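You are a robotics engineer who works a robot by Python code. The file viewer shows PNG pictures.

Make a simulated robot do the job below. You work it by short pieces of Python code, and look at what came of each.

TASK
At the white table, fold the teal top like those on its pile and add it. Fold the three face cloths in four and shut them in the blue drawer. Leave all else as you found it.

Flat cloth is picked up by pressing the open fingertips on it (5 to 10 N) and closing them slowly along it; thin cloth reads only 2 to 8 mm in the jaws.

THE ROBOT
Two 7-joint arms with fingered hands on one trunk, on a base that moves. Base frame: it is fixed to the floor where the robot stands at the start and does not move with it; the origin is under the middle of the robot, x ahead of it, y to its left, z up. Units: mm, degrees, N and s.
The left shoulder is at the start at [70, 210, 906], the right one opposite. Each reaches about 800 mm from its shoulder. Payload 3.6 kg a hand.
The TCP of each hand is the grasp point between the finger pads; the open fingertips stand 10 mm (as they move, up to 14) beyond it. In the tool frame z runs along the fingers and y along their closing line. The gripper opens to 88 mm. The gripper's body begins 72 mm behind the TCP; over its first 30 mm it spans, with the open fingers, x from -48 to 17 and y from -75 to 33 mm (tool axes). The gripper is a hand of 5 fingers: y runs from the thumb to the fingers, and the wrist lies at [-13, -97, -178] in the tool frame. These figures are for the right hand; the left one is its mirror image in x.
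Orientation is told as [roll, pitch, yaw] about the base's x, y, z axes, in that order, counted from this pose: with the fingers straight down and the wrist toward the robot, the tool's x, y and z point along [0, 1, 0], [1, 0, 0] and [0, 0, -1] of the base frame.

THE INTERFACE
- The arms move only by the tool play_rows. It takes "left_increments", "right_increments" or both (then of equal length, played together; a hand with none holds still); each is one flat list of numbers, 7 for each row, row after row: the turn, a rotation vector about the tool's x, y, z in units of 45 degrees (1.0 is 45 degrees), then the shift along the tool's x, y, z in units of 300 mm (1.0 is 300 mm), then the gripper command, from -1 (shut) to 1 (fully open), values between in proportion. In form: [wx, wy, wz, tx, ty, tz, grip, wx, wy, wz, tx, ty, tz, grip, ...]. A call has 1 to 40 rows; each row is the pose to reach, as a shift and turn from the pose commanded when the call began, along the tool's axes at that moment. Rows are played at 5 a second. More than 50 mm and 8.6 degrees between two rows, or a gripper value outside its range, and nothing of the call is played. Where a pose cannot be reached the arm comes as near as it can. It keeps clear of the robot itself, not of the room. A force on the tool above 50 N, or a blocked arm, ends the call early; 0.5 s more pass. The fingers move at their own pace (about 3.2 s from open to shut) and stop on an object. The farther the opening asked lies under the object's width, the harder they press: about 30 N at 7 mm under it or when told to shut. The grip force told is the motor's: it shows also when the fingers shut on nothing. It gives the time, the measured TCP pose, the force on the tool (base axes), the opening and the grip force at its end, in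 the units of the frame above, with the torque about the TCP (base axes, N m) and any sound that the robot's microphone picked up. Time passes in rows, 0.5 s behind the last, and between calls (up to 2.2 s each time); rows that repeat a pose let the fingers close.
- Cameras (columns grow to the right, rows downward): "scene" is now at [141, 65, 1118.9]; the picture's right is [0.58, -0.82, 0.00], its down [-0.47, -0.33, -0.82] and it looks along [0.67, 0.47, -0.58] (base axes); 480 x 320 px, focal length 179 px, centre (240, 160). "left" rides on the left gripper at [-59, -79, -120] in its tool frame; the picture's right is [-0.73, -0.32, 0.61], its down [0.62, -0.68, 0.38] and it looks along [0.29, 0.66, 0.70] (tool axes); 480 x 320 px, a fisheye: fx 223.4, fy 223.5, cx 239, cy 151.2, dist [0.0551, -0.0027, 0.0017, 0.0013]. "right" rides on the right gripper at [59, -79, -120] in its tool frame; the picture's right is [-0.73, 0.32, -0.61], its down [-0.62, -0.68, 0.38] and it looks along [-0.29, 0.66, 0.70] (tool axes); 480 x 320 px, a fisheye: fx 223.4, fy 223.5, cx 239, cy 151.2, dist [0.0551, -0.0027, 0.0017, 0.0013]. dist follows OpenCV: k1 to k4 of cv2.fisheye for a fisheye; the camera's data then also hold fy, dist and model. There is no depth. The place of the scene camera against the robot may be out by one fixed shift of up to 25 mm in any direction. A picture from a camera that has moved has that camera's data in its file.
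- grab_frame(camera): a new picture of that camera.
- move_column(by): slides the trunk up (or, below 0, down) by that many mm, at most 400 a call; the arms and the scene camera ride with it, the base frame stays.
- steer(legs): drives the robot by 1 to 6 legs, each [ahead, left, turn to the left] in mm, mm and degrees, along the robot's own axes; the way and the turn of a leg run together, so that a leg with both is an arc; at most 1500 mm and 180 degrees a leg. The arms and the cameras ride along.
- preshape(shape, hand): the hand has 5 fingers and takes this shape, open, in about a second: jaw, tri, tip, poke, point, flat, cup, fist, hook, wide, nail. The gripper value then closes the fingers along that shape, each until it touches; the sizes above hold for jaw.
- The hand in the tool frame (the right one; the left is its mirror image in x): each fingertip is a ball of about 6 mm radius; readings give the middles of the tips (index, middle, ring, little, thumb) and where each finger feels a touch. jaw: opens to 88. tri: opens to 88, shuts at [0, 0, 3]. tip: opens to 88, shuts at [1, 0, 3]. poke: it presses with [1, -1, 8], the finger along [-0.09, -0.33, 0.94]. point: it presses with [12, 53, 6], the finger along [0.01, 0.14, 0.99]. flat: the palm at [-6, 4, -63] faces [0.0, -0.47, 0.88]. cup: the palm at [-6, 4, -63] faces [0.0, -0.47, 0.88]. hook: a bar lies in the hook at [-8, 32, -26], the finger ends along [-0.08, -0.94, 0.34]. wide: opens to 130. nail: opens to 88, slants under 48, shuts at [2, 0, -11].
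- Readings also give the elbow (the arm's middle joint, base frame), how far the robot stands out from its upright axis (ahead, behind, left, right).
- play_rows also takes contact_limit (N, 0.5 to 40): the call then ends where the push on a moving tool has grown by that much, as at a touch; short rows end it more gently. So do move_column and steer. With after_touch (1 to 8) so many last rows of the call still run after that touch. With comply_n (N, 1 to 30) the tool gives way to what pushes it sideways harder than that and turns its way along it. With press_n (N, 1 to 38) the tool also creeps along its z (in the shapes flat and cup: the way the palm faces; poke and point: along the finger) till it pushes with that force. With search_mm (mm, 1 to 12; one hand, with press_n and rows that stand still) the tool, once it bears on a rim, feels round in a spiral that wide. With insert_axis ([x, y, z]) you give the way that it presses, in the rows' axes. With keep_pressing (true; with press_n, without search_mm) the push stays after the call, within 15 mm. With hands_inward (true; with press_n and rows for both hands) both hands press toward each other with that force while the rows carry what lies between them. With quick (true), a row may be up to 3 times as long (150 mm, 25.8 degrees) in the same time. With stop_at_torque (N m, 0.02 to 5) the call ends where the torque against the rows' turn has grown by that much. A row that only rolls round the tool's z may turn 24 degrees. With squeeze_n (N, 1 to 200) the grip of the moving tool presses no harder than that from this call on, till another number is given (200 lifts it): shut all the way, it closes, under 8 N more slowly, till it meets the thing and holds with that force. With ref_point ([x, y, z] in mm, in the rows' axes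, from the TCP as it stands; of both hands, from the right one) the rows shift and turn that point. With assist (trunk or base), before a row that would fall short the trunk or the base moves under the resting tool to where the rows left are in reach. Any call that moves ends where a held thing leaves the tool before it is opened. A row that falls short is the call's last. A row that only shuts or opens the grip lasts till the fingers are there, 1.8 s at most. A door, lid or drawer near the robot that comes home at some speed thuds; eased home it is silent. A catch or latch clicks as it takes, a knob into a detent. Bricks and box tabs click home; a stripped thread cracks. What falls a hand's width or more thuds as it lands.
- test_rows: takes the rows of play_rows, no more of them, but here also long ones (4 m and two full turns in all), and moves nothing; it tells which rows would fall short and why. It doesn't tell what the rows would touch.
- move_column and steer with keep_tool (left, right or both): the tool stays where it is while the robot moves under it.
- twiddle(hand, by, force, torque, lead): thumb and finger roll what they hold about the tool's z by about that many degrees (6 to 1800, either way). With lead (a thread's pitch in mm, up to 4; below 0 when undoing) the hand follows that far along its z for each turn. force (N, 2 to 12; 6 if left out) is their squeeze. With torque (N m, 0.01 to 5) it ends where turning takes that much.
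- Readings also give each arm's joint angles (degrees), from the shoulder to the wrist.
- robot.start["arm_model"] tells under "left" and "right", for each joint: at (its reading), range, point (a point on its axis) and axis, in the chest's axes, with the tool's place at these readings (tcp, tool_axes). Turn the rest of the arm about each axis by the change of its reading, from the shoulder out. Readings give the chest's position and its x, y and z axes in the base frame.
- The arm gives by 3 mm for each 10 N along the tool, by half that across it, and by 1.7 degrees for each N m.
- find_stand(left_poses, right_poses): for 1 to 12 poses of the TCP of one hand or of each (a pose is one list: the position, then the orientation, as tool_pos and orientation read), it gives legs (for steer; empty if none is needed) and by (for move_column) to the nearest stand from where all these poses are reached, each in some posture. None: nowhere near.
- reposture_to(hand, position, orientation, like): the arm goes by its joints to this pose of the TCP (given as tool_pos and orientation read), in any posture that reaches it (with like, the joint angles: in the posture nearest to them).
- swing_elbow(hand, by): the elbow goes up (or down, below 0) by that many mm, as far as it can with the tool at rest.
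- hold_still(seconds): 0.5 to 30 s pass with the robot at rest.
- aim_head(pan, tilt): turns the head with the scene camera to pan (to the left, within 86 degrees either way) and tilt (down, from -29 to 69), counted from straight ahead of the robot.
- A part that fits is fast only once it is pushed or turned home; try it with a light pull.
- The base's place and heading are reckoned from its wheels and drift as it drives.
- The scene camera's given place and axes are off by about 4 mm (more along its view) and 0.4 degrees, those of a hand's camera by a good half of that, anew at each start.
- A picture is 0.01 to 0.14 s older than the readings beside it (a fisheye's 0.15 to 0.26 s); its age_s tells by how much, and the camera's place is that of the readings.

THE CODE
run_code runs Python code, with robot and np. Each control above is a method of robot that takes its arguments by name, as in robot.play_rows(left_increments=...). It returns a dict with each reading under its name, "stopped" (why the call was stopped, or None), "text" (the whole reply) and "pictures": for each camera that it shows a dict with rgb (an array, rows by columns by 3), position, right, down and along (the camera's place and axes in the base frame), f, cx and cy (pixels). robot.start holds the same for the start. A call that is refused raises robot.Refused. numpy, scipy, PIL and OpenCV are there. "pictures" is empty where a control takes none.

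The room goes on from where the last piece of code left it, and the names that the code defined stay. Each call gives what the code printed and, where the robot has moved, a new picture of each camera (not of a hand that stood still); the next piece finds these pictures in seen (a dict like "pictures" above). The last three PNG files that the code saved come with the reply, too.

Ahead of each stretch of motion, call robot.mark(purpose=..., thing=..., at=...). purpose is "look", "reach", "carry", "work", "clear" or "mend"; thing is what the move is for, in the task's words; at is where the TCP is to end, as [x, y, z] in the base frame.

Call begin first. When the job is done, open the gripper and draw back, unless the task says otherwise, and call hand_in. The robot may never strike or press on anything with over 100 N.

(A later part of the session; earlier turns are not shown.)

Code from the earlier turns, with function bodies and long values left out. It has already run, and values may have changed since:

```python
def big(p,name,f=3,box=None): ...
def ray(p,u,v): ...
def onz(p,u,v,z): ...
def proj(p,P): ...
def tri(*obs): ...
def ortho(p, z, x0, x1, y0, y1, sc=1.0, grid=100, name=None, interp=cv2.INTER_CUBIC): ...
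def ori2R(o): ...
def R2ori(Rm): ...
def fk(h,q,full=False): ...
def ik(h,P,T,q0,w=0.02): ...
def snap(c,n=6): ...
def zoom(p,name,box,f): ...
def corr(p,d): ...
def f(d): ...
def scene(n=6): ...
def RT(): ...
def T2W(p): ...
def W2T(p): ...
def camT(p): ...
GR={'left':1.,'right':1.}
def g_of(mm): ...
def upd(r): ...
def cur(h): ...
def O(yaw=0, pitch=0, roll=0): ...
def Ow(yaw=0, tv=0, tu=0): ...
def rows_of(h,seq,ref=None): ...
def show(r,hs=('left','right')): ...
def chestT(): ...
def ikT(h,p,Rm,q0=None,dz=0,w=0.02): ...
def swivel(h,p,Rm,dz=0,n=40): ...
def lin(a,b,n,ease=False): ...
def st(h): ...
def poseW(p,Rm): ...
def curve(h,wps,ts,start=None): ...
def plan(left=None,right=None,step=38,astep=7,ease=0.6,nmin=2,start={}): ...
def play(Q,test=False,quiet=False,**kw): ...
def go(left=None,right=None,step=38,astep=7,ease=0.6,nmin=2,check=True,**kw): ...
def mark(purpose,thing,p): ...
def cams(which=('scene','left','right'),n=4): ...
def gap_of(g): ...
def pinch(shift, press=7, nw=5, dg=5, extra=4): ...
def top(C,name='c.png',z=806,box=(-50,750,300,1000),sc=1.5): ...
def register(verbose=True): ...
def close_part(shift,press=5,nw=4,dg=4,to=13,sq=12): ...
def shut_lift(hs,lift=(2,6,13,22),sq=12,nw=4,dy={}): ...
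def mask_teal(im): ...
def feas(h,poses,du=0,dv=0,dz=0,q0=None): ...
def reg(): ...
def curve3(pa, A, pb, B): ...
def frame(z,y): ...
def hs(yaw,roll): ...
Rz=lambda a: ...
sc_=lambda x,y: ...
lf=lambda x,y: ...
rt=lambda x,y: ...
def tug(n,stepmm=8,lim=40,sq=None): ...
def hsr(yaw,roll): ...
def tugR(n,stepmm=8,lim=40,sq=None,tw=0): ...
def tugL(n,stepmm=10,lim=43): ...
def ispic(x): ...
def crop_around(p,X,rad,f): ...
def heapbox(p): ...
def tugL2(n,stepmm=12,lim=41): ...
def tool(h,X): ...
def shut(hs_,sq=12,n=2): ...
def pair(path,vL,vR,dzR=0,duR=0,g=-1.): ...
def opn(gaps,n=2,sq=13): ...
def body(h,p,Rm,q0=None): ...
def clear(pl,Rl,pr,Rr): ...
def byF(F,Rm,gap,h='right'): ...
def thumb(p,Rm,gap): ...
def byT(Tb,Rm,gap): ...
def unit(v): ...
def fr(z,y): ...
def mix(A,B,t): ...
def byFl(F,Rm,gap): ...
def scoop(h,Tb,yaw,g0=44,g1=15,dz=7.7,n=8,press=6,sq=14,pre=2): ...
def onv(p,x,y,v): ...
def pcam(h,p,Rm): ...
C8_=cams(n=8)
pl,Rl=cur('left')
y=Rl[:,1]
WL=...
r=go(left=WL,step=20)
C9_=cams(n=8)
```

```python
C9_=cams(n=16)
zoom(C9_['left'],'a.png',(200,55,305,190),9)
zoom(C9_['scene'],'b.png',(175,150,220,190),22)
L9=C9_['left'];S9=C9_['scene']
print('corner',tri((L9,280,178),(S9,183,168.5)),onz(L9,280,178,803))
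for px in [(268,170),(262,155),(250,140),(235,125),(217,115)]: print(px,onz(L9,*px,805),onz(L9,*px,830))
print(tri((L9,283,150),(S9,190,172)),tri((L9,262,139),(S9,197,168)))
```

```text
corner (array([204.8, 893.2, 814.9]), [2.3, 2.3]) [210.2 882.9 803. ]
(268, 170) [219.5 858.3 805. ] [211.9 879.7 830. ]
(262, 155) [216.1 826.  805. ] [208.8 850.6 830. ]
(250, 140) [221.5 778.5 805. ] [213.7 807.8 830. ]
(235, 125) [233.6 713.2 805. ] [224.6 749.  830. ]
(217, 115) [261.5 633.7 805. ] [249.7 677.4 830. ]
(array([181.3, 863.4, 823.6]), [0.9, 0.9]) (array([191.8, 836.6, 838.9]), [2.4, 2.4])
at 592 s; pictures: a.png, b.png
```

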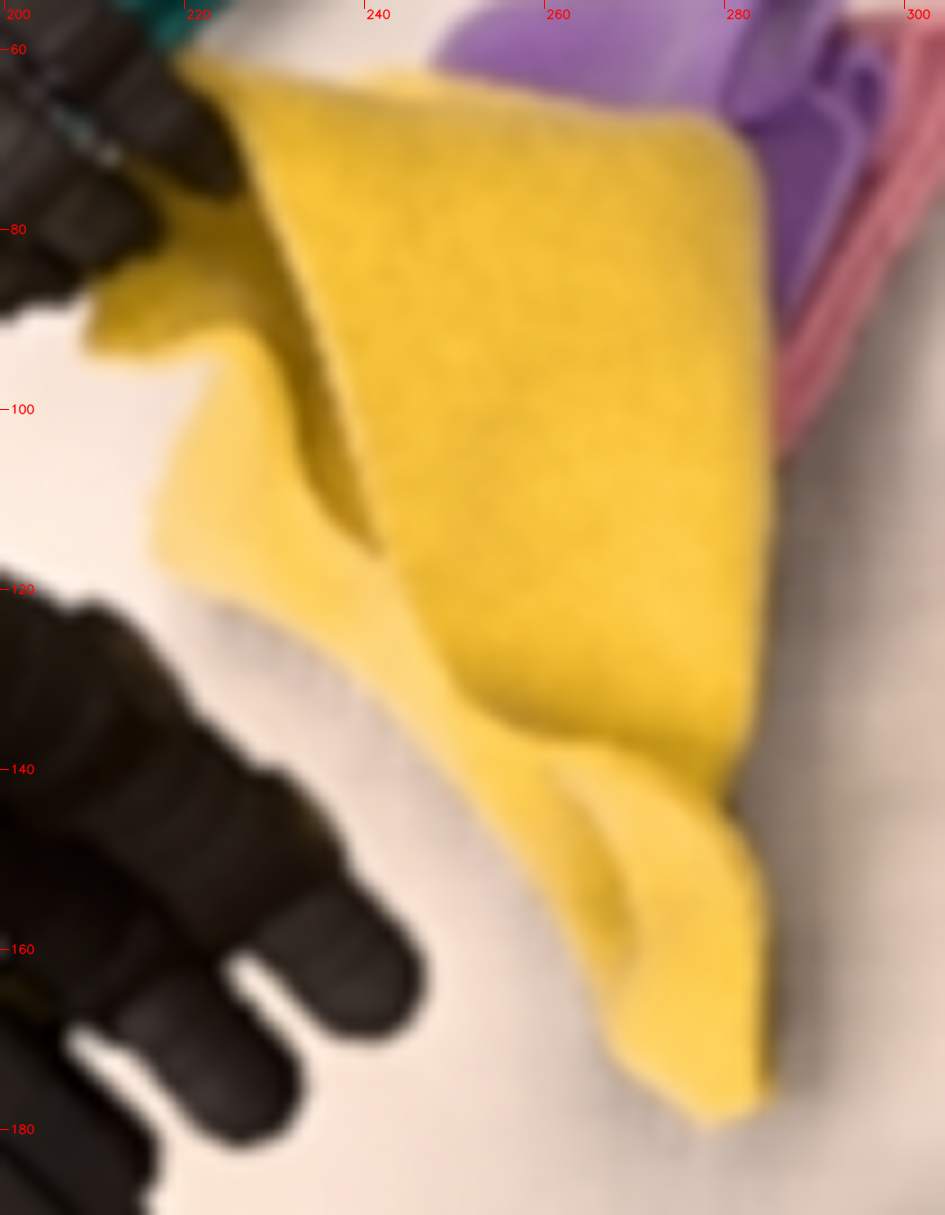

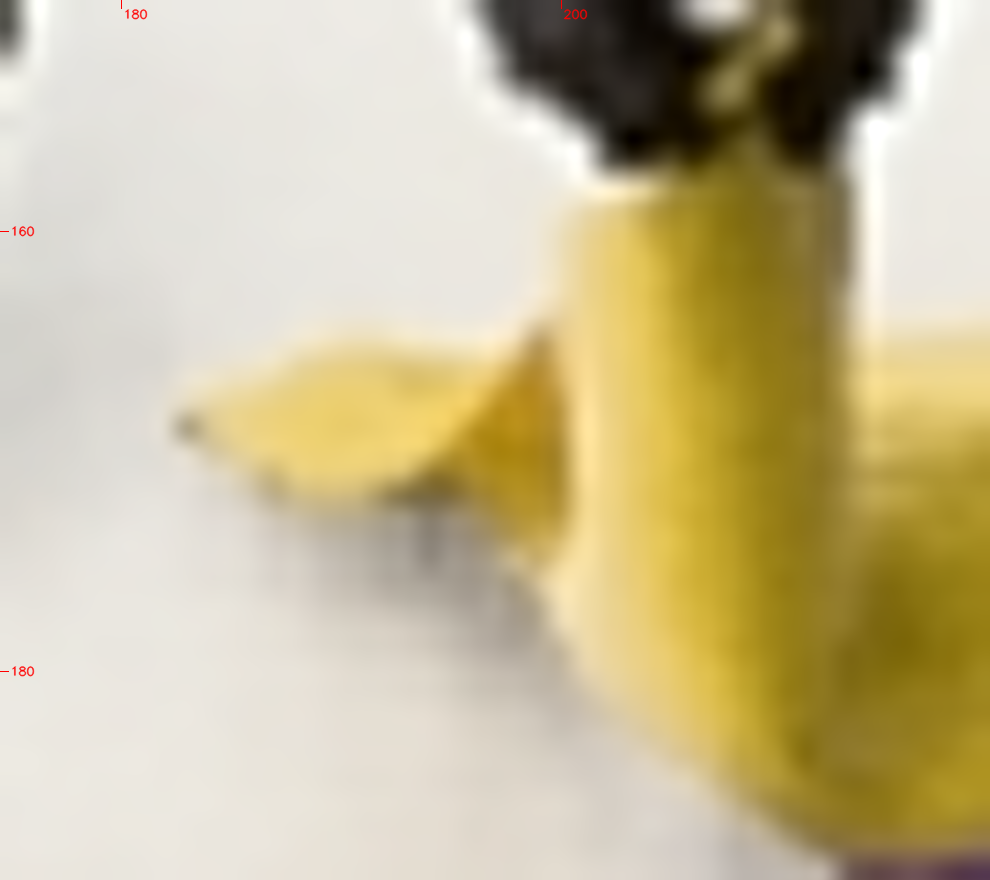

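```python
WR=[((135,812,925),O(100,5,0),-1),((108,838,893),O(104,10,0),-1),((112,852,862),O(106,15,0),-1)]
print(feas('right',[w[:2] for w in WR]),[clear(*cur('left'),w[0],w[1])[0] for w in WR])
mark('mend','yellow face cloth',WR[-1][0])
r=go(right=WR,step=18,squeeze_n=13)
Ca=cams(n=8)
zoom(Ca['scene'],'a.png',(170,120,280,220),9)
zoom(Ca['left'],'c.png',(200,30,380,200),6)
zoom(Ca['right'],'b.png',(100,100,320,320),5)
```

```text
[(0, 0, 96, 31), (0, 0, 93, 26), (0, 0, 85, 20)] [80, 69, 57]
TEST 8 ['every row is in reach']
r [111.4 852.1 862.3] [  0.1  15.  105.8] F [ 0.3  0.3 -0.8] gap 2.5 13.2 q [82, -2, -105, 86, 90, -54, -19]
t 593.6 chest z 1185.7 right joints allow a turn about the tool's z of: [90.0, -50.0] | stops so far: 1, the hardest at 67 N
at 594 s; pictures: scene, right, a.png, c.png, b.png
```

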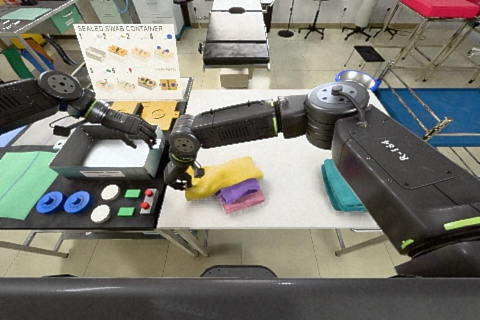

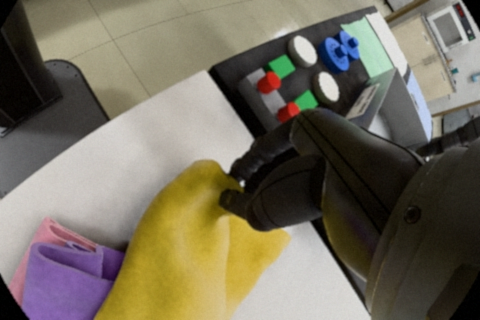

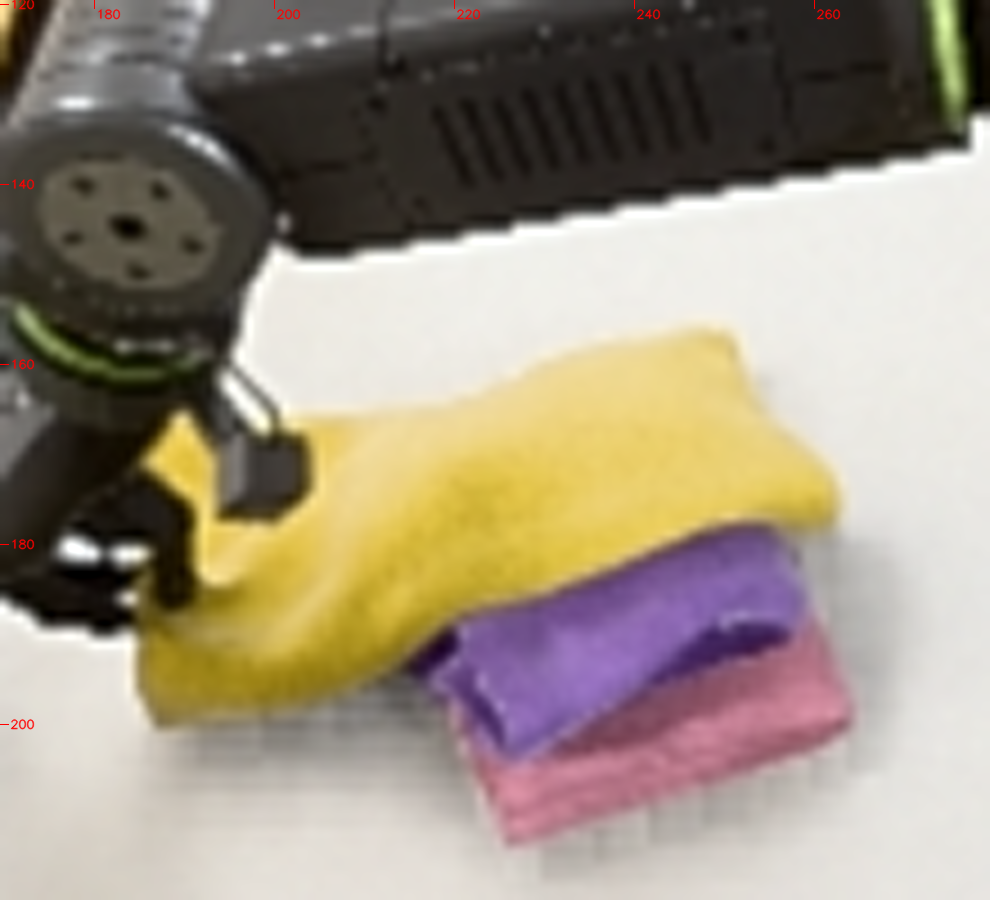

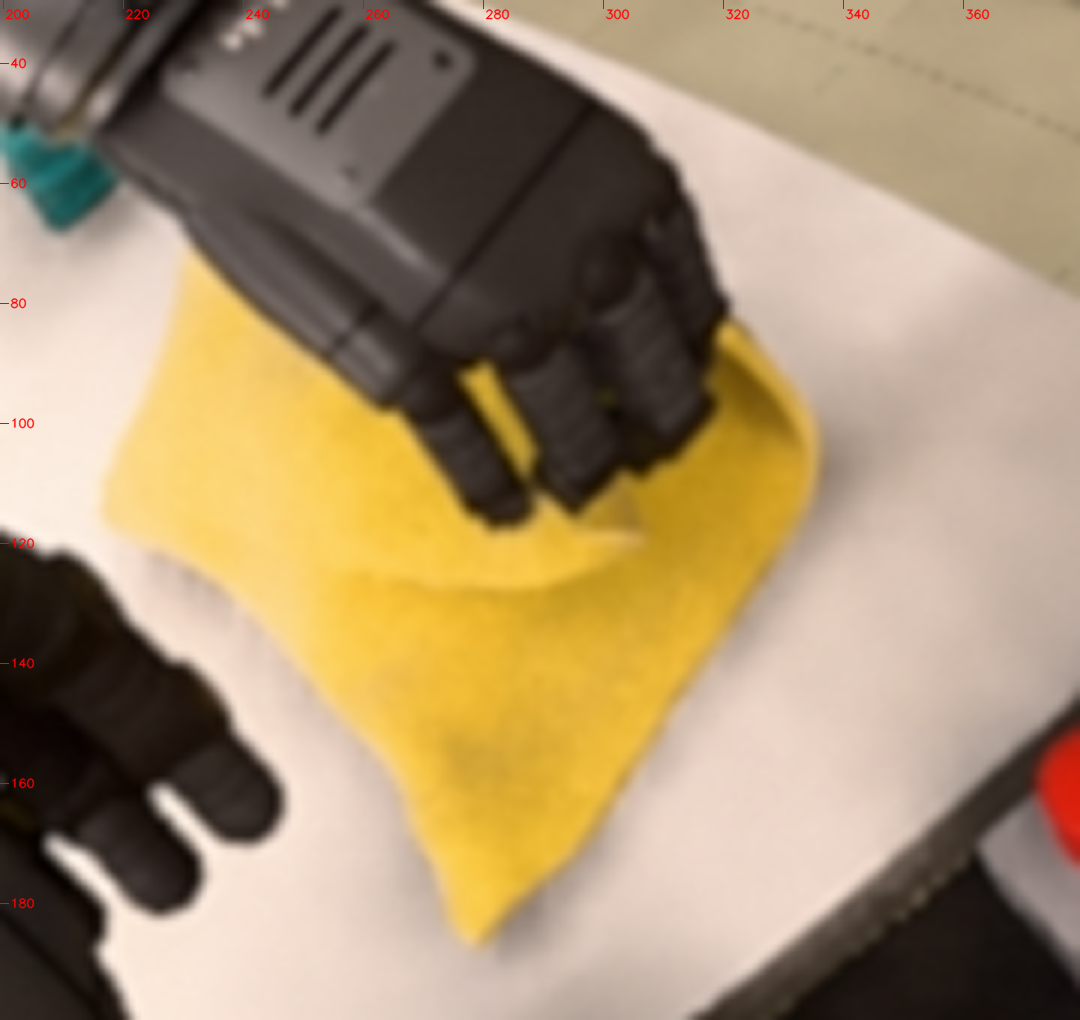

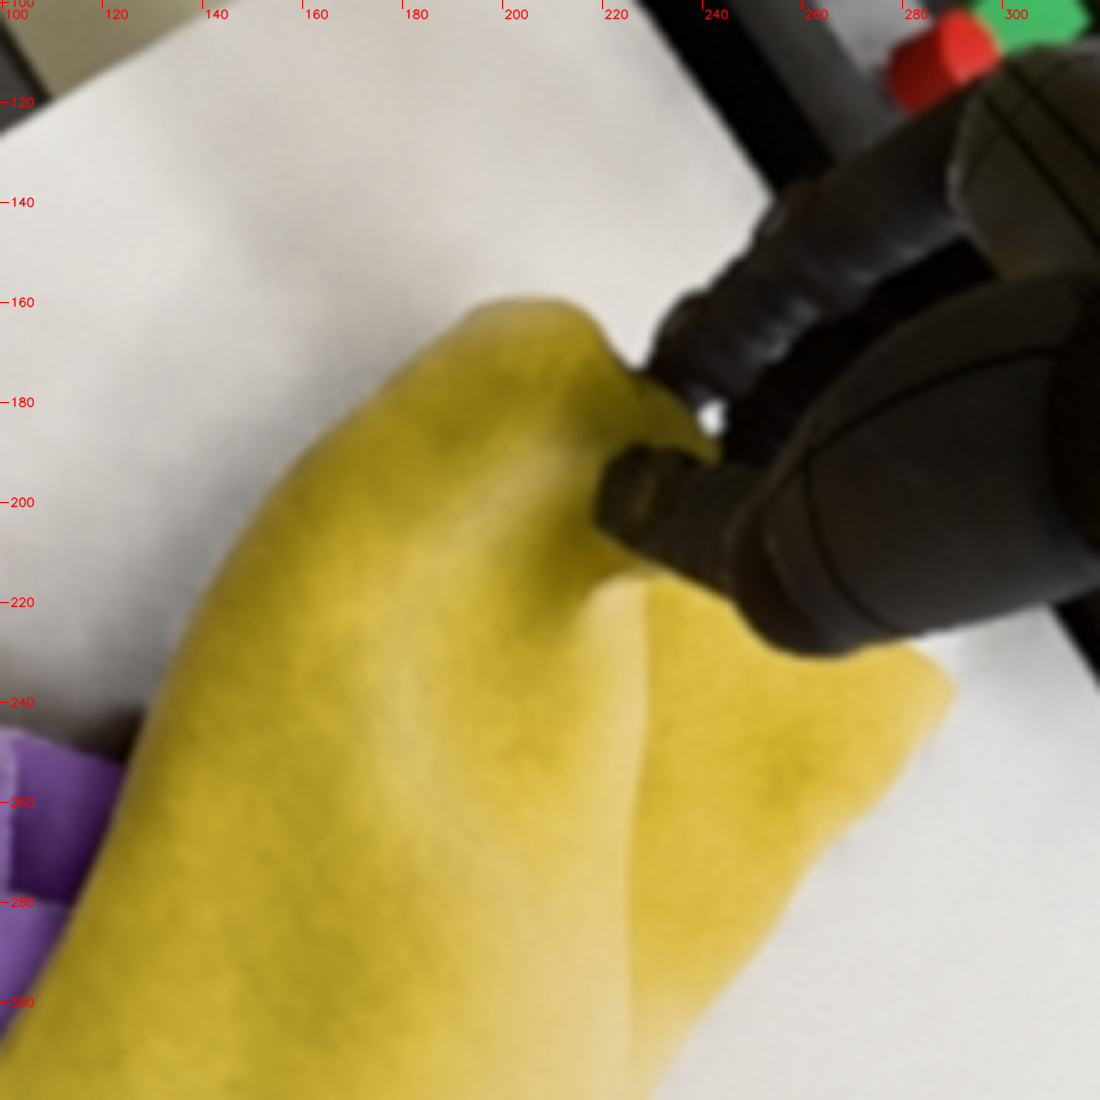

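```python
La=Ca['left'];Ra=Ca['right'];Sa=Ca['scene']
print('C1',tri((La,279,187),(Ra,290,237.5)))
print('fold end',tri((La,335.5,103),(Ra,203,159),(Sa,186,199.5)))
for z in (840,850,860): print('C2',z,onz(La,306,119,z))
for px,py in [((272,170),(277,257)),((264,155),(262,270)),((250,141),(247,292))]:
    print(curve3(Ra,[py],La,[(279,187),(272,170),(264,155),(250,141),(236,127),(217,115)]))
print('left edge',[x[0] for x in curve3(La,[(295,171),(305,158),(318,138),(330,120)],Sa,[(186,165),(185,175),(185,187),(186,199)])])
print([onz(La,*px,804) for px in [(295,171),(305,158),(318,138),(330,120)]])
print(cur('right')[0])
```

```text
C1 (array([216.7, 897.4, 807.5]), [0.4, 0.4])
fold end (array([ 83. , 862.9, 822.7]), [0.8, 2.9, 2.5])
C2 840 [128.4 864.7 840. ]
C2 850 [129.  874.4 850. ]
C2 860 [129.7 884.  860. ]
[(array([209.1, 864.7, 820.3]), 0.0)]
[(array([211.6, 846.5, 811. ]), 0.1)]
[(array([214.1, 819.3, 812.2]), 0.1)]
left edge [array([186.7, 887.7, 799.1]), array([164. , 883.3, 801.3]), array([132.3, 876.3, 807.8]), array([103. , 868.5, 810.5])]
[array([185.9, 891.2, 804. ]), array([164. , 885.1, 804. ]), array([132.2, 873.3, 804. ]), array([101.9, 863.1, 804. ])]
[111.4 852.1 862.3]
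at 594 s; pictures: none, as the robot has not moved
```

```python
WR=[((150,862,864),O(106,18,0),-1),((184,872,852),O(106,22,0),-1),((178,871,830),O(106,25,0),-1)]
print(feas('right',[w[:2] for w in WR]),[clear(*cur('left'),w[0],w[1])[0] for w in WR])
mark('mend','yellow face cloth',WR[-1][0])
r=go(right=WR,step=18,squeeze_n=13)
Cb_=cams(n=8)
zoom(Cb_['left'],'c.png',(200,60,350,210),6)
zoom(Cb_['right'],'b.png',(100,100,320,320),5)
```

```text
[(0, 0, 72, 15), (0, 0, 55, 8), (0, 0, 53, 5)] [25, 3, 11]
TEST 6 ['every row is in reach']
r [179.1 871.6 829.8] [  0.   24.8 106.3] F [-0.2  0.5 -0.6] gap 2.3 12.5 q [72, -16, -97, 54, 85, -69, -37]
t 595.4 chest z 1186.2 right joints allow a turn about the tool's z of: [80.0, -10.0] | stops so far: 1, the hardest at 67 N
at 596 s; pictures: scene, right, c.png, b.png
```

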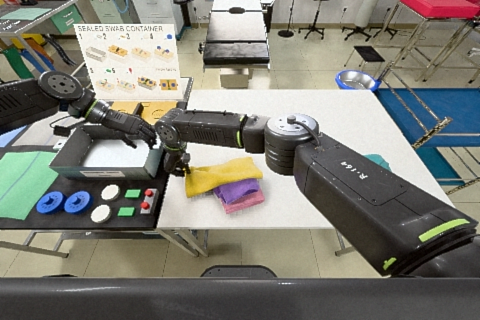

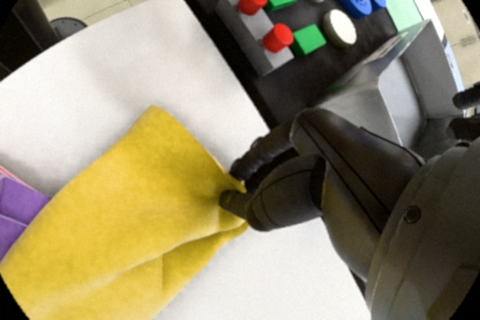

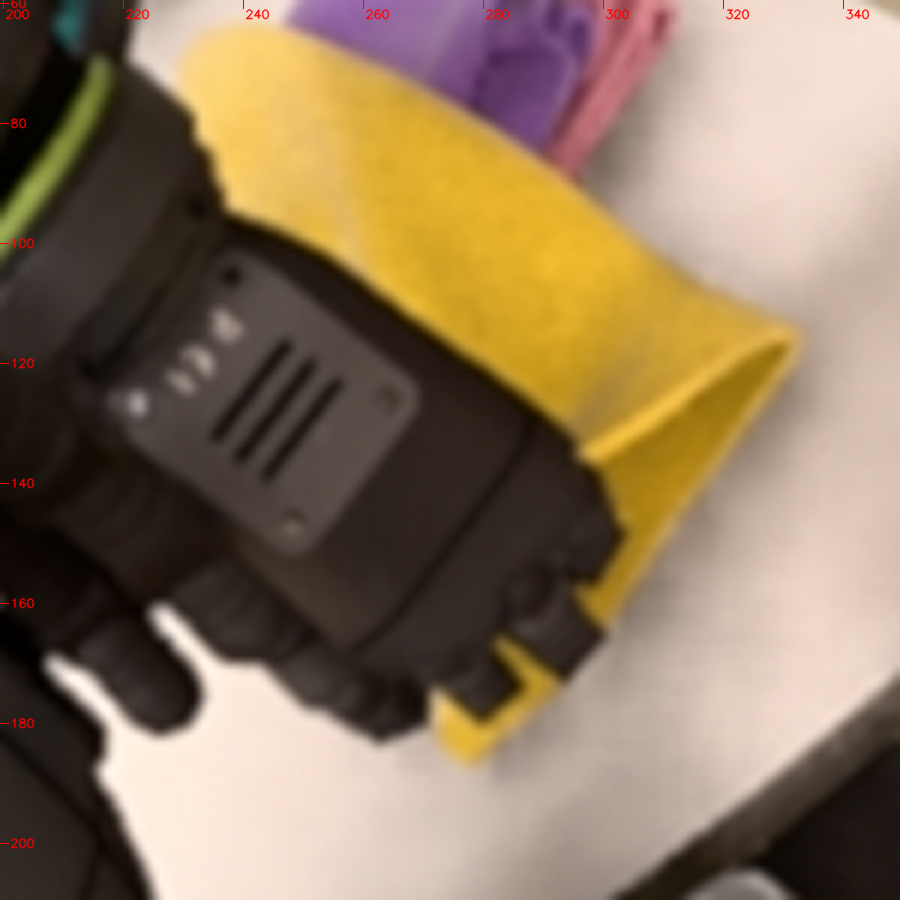

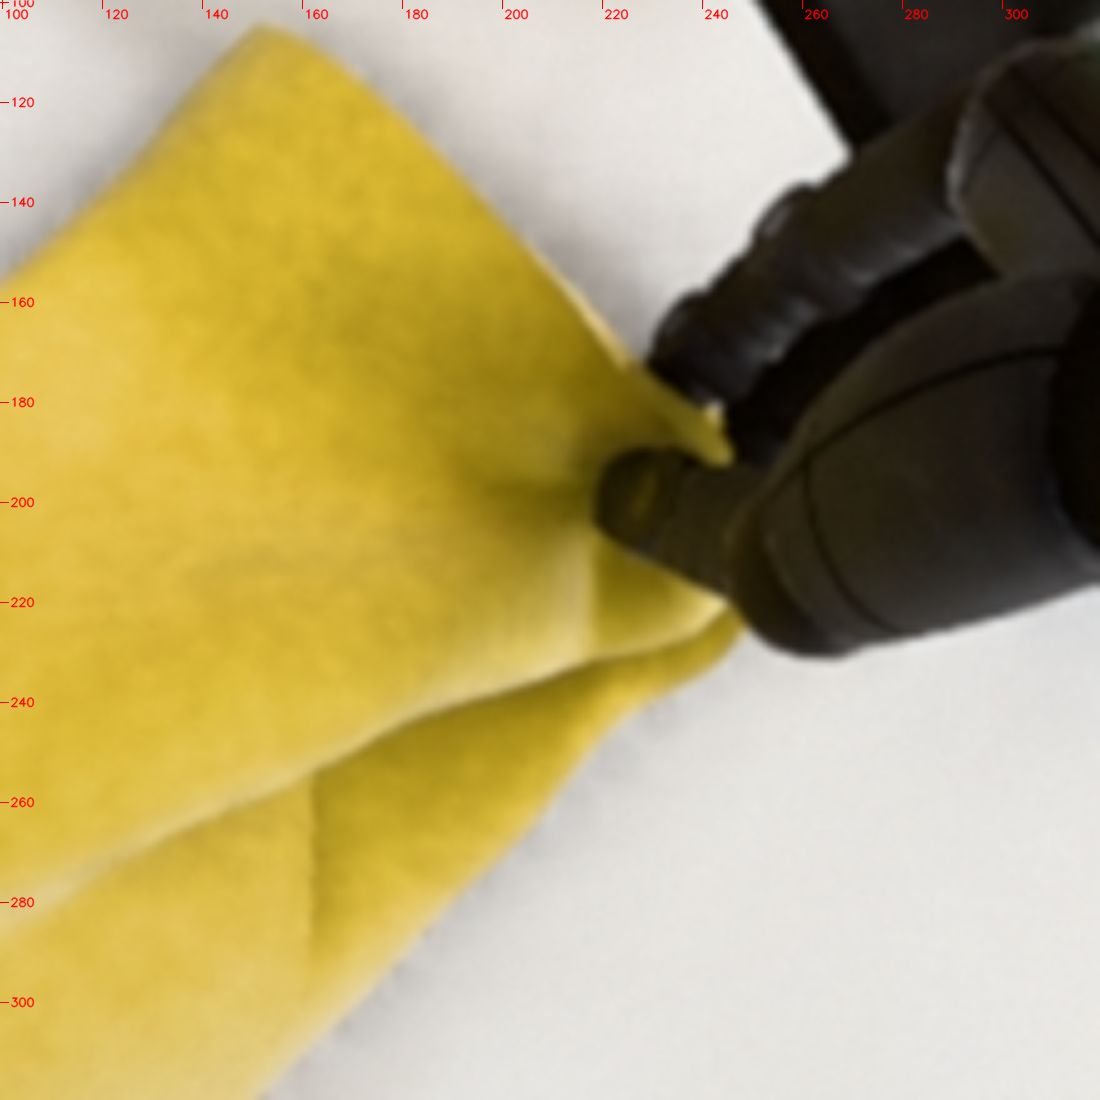

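```python
pl,Rl=cur('left')
WR=[((180,860,870),O(106,20,0),-1),((178,846,905),O(104,12,0),-1)]
WL=[(pl+[10,25,0],O(-94,-6,0),GR['left']),(pl+[25,40,-5],O(-98,-8,0),GR['left'])]
cl=[clear(a[0],a[1],b[0],b[1])[0] for a,b in zip(WL,WR)];print(cl,feas('left',[w[:2] for w in WL]))
assert min(cl)>20
mark('mend','yellow face cloth',WR[-1][0])
r=go(left=WL,right=WR,step=18,squeeze_n=13)
Cb_=cams(n=8)
zoom(Cb_['left'],'c.png',(190,30,350,190),6)
zoom(Cb_['right'],'b.png',(100,100,320,320),5)
zoom(Cb_['scene'],'a.png',(170,120,280,220),9)
```

```text
[43, 76] [(0, 0, 85, 9), (0, 0, 75, 3)]
TEST 5 ['every row is in reach']
l [ 224.3 1020.7  939.4] [  0.   -8.  -97.8] F [-0.3 -0.3  0.5] gap 38.9 0.0 q [85, 64, -98, 76, 137, -78, -96]
r [177.4 846.4 905.9] [ -0.4  12.1 103.8] F [ 0.   1.  -1.3] gap 2.3 13.5 q [77, 0, -89, 76, 89, -66, -31]
t 597.1 chest z 1185.4 left joints allow a turn about the tool's z of: [10.0, -200.0] | right joints allow a turn about the tool's z of: [110.0, -40.0] | stops so far: 1, the hardest at 67 N
at 597 s; pictures: scene, right, left, c.png, b.png, a.png
```

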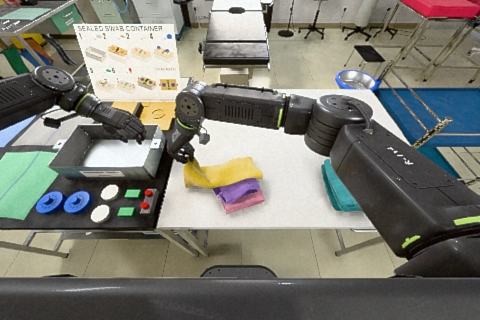

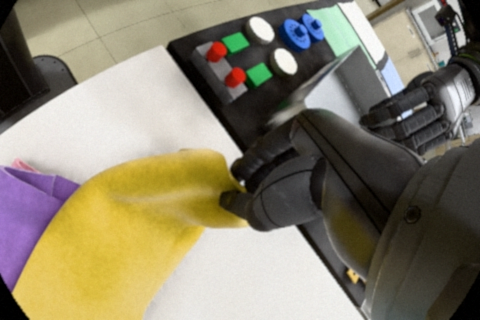

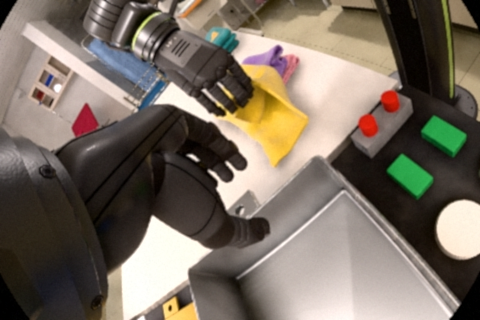

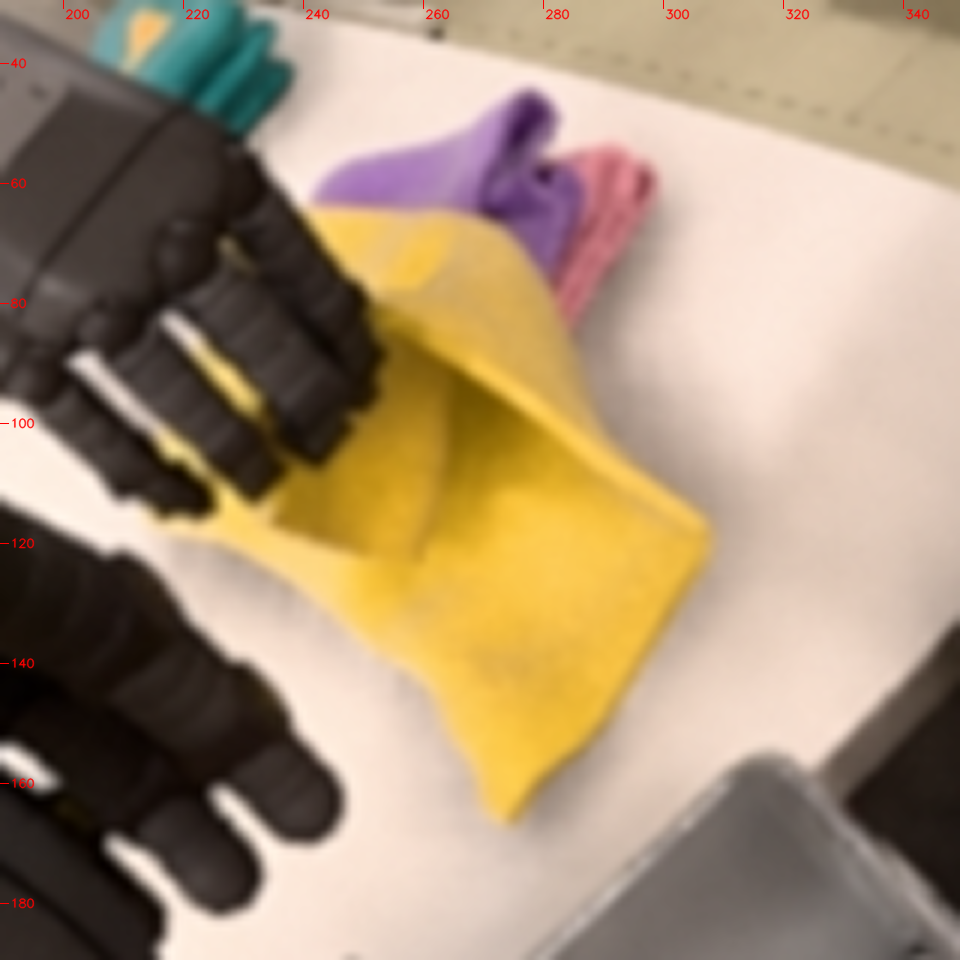

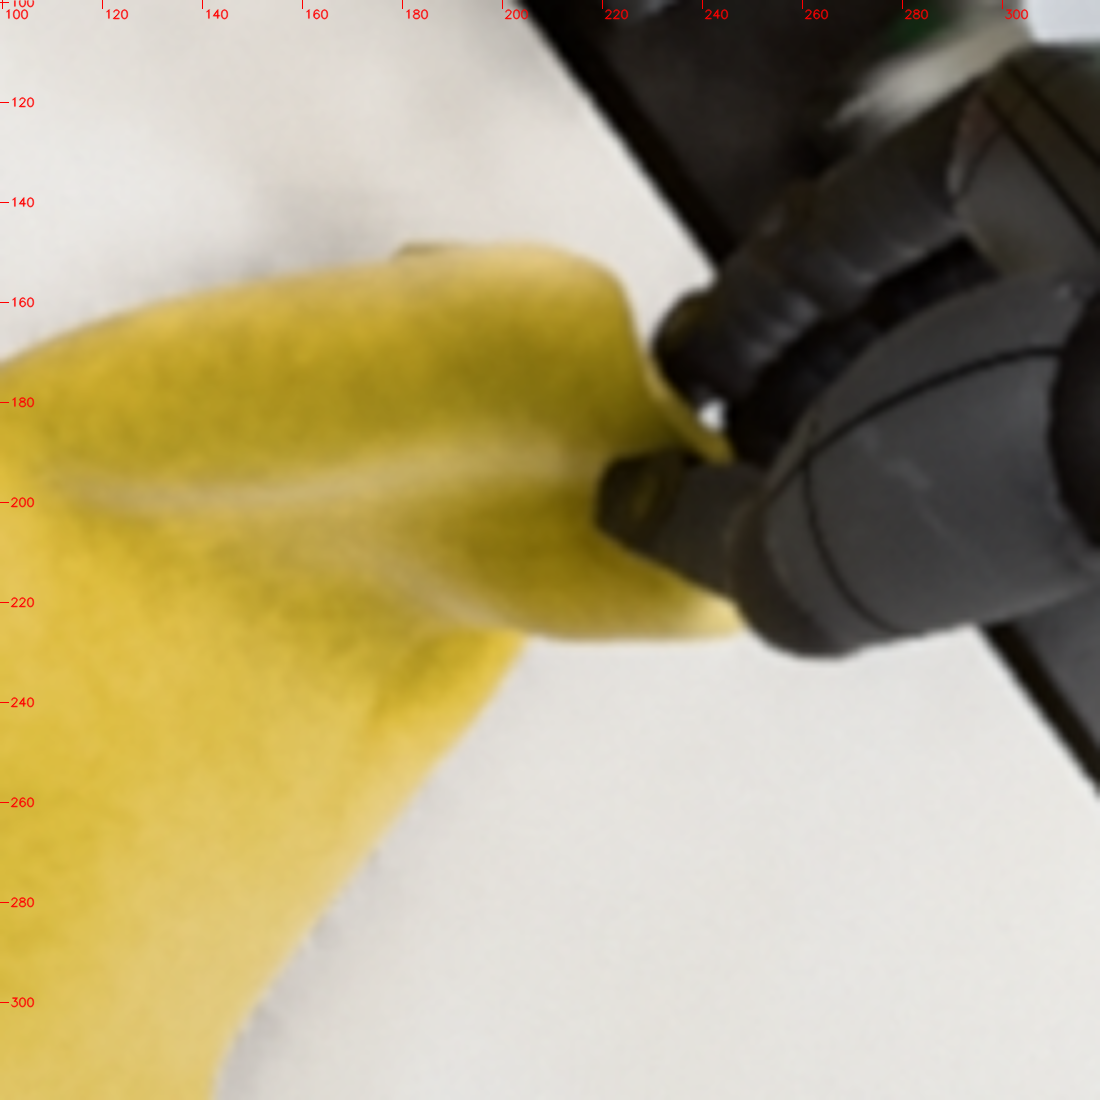

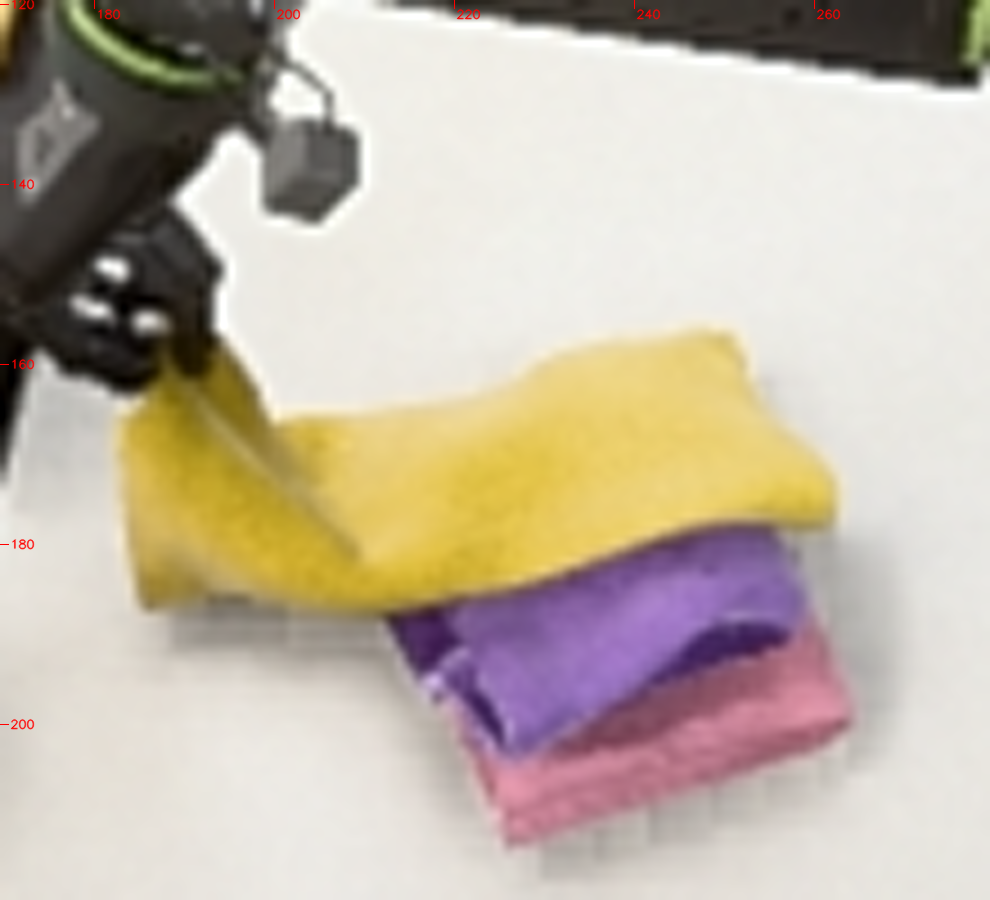

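```python
WR=[((184,828,935),O(92,14,0),-1),((190,806,958),O(78,16,0),-1)]
cl=[clear(*cur('left'),b[0],b[1])[0] for b in WR];print(cl,feas('right',[w[:2] for w in WR]))
assert min(cl)>20
mark('mend','yellow face cloth',WR[-1][0])
r=go(right=WR,step=18,squeeze_n=13)
Cc=cams(n=8)
zoom(Cc['left'],'c.png',(170,30,330,190),6)
zoom(Cc['right'],'b.png',(80,100,300,320),5)
zoom(Cc['scene'],'a.png',(170,120,280,220),9)
```

```text
[94, 117] [(0, 0, 81, 13), (0, 0, 86, 11)]
TEST 5 ['every row is in reach']
r [190.1 806.2 957.4] [ 0.1 16.3 78.2] F [-0.2  0.4 -1.6] gap 2.5 12.8 q [86, 7, -90, 87, 85, -68, 1]
t 598.7 chest z 1185.4 right joints allow a turn about the tool's z of: [90.0, -50.0] | stops so far: 1, the hardest at 67 N
at 599 s; pictures: scene, right, c.png, b.png, a.png
```

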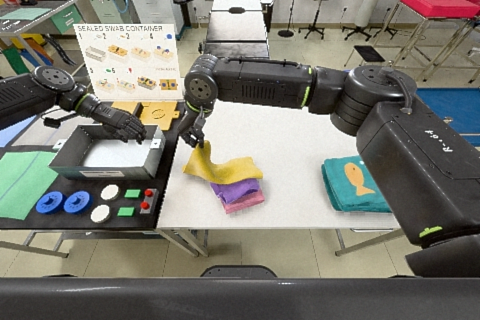

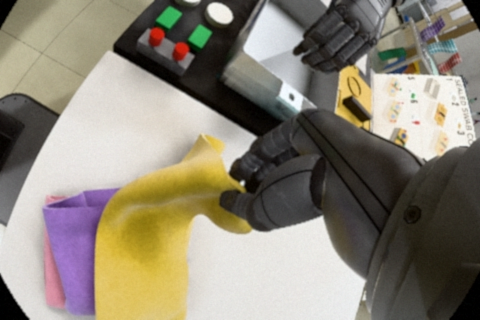

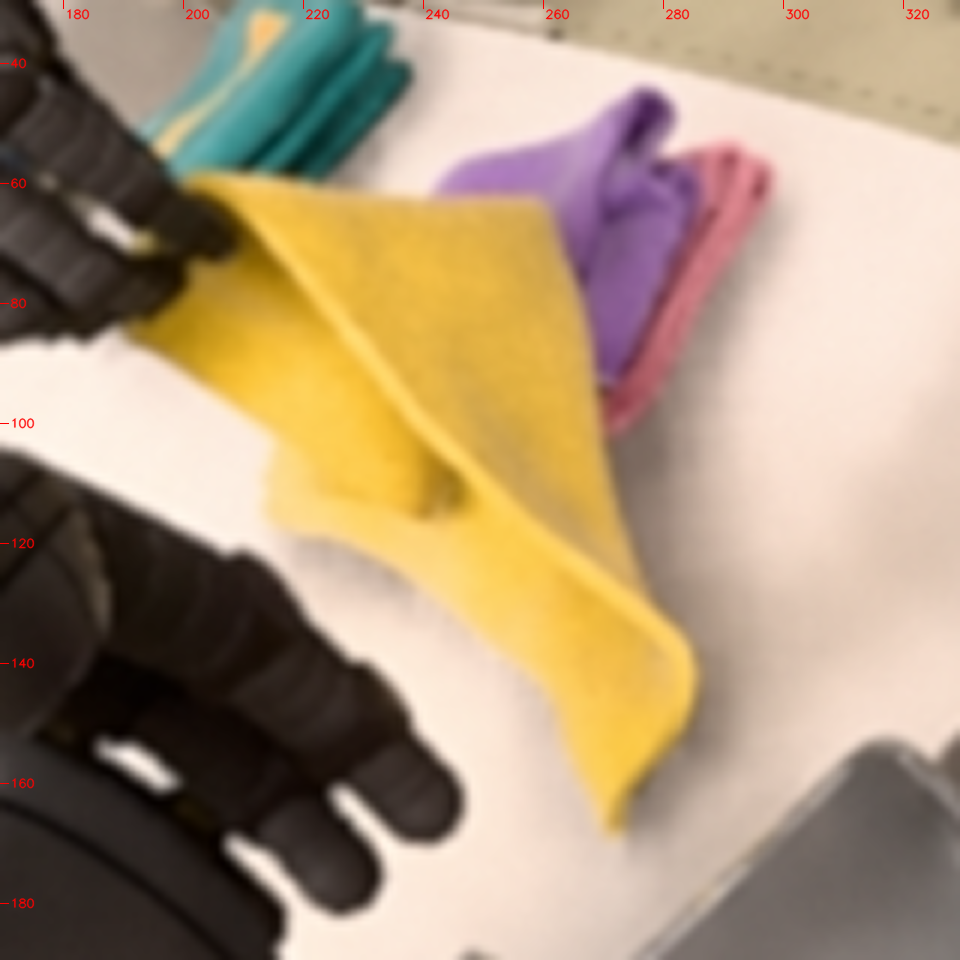

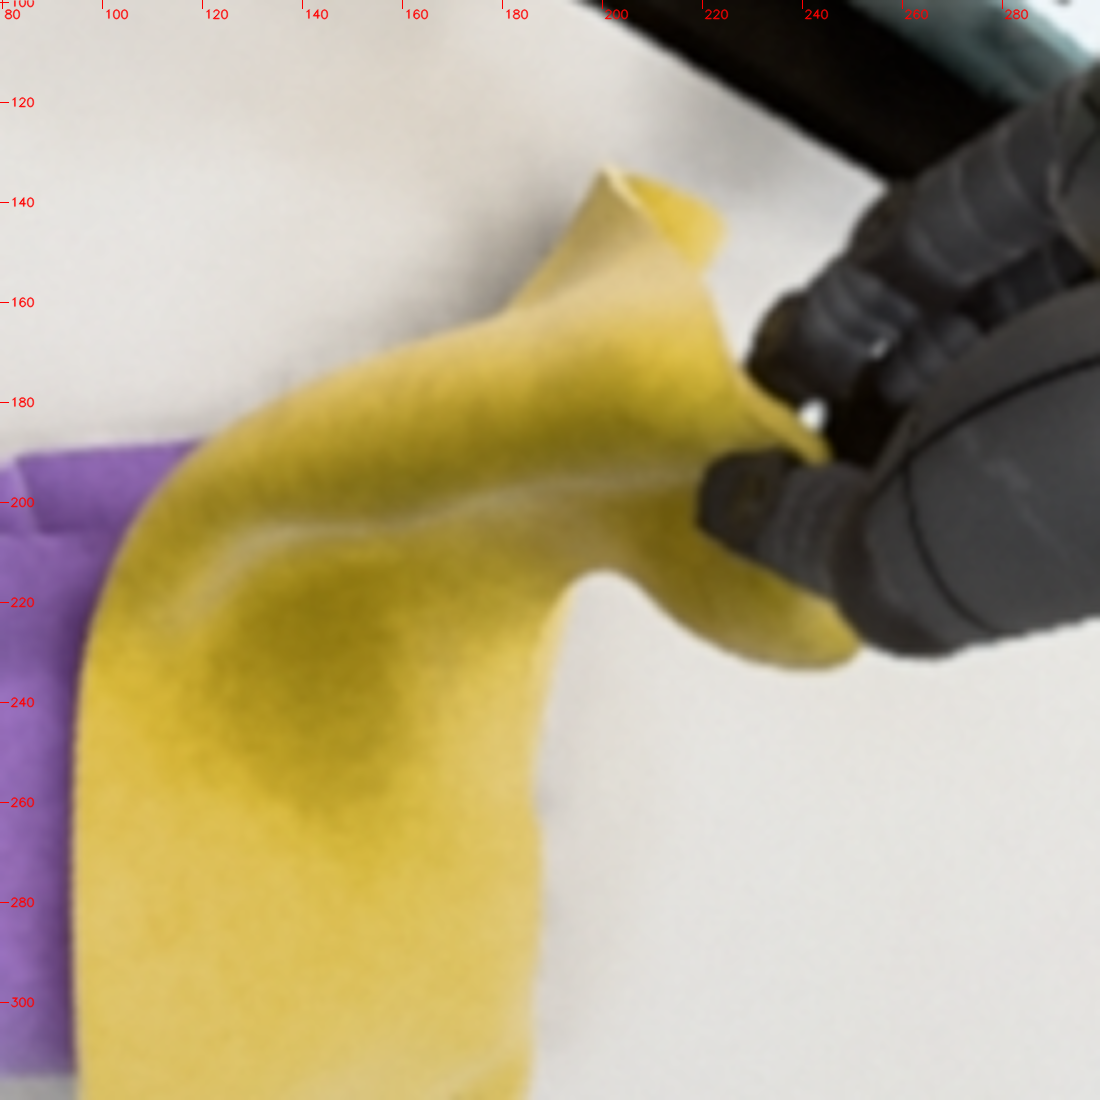

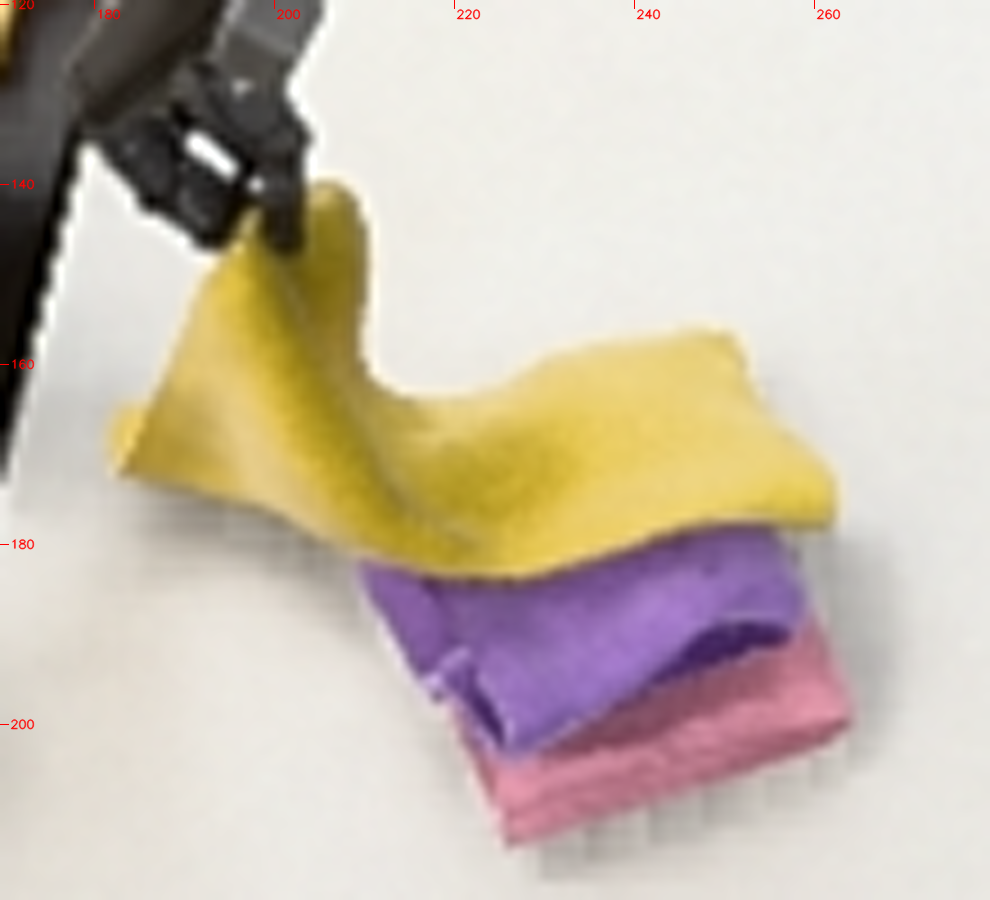

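```python
WR=[((198,850,945),O(84,16,0),-1),((200,878,905),O(90,16,0),-1),((192,886,862),O(96,18,0),-1),((176,880,832),O(100,20,0),-1)]
cl=[clear(*cur('left'),b[0],b[1])[0] for b in WR];print(cl,feas('right',[w[:2] for w in WR]))
assert min(cl)>18
mark('mend','yellow face cloth',WR[-1][0])
r=go(right=WR,step=18,squeeze_n=13)
Cd=cams(n=8)
zoom(Cd['left'],'c.png',(190,30,350,190),6)
zoom(Cd['right'],'b.png',(80,80,320,320),4)
zoom(Cd['scene'],'a.png',(170,120,280,220),9)
```

```text
[71, 44, 39, 46] [(0, 0, 74, 13), (0, 0, 62, 13), (0, 0, 55, 9), (0, 0, 56, 9)]
TEST 11 ['every row is in reach']
r [175.6 880.1 831.9] [ 0.1 19.8 99.9] F [ 0.1  0.1 -0.9] gap 2.3 13.0 q [71, -13, -93, 58, 82, -66, -30]
t 601.8 chest z 1185.6 right joints allow a turn about the tool's z of: [80.0, -20.0] | stops so far: 1, the hardest at 67 N
at 602 s; pictures: scene, right, c.png, b.png, a.png
```

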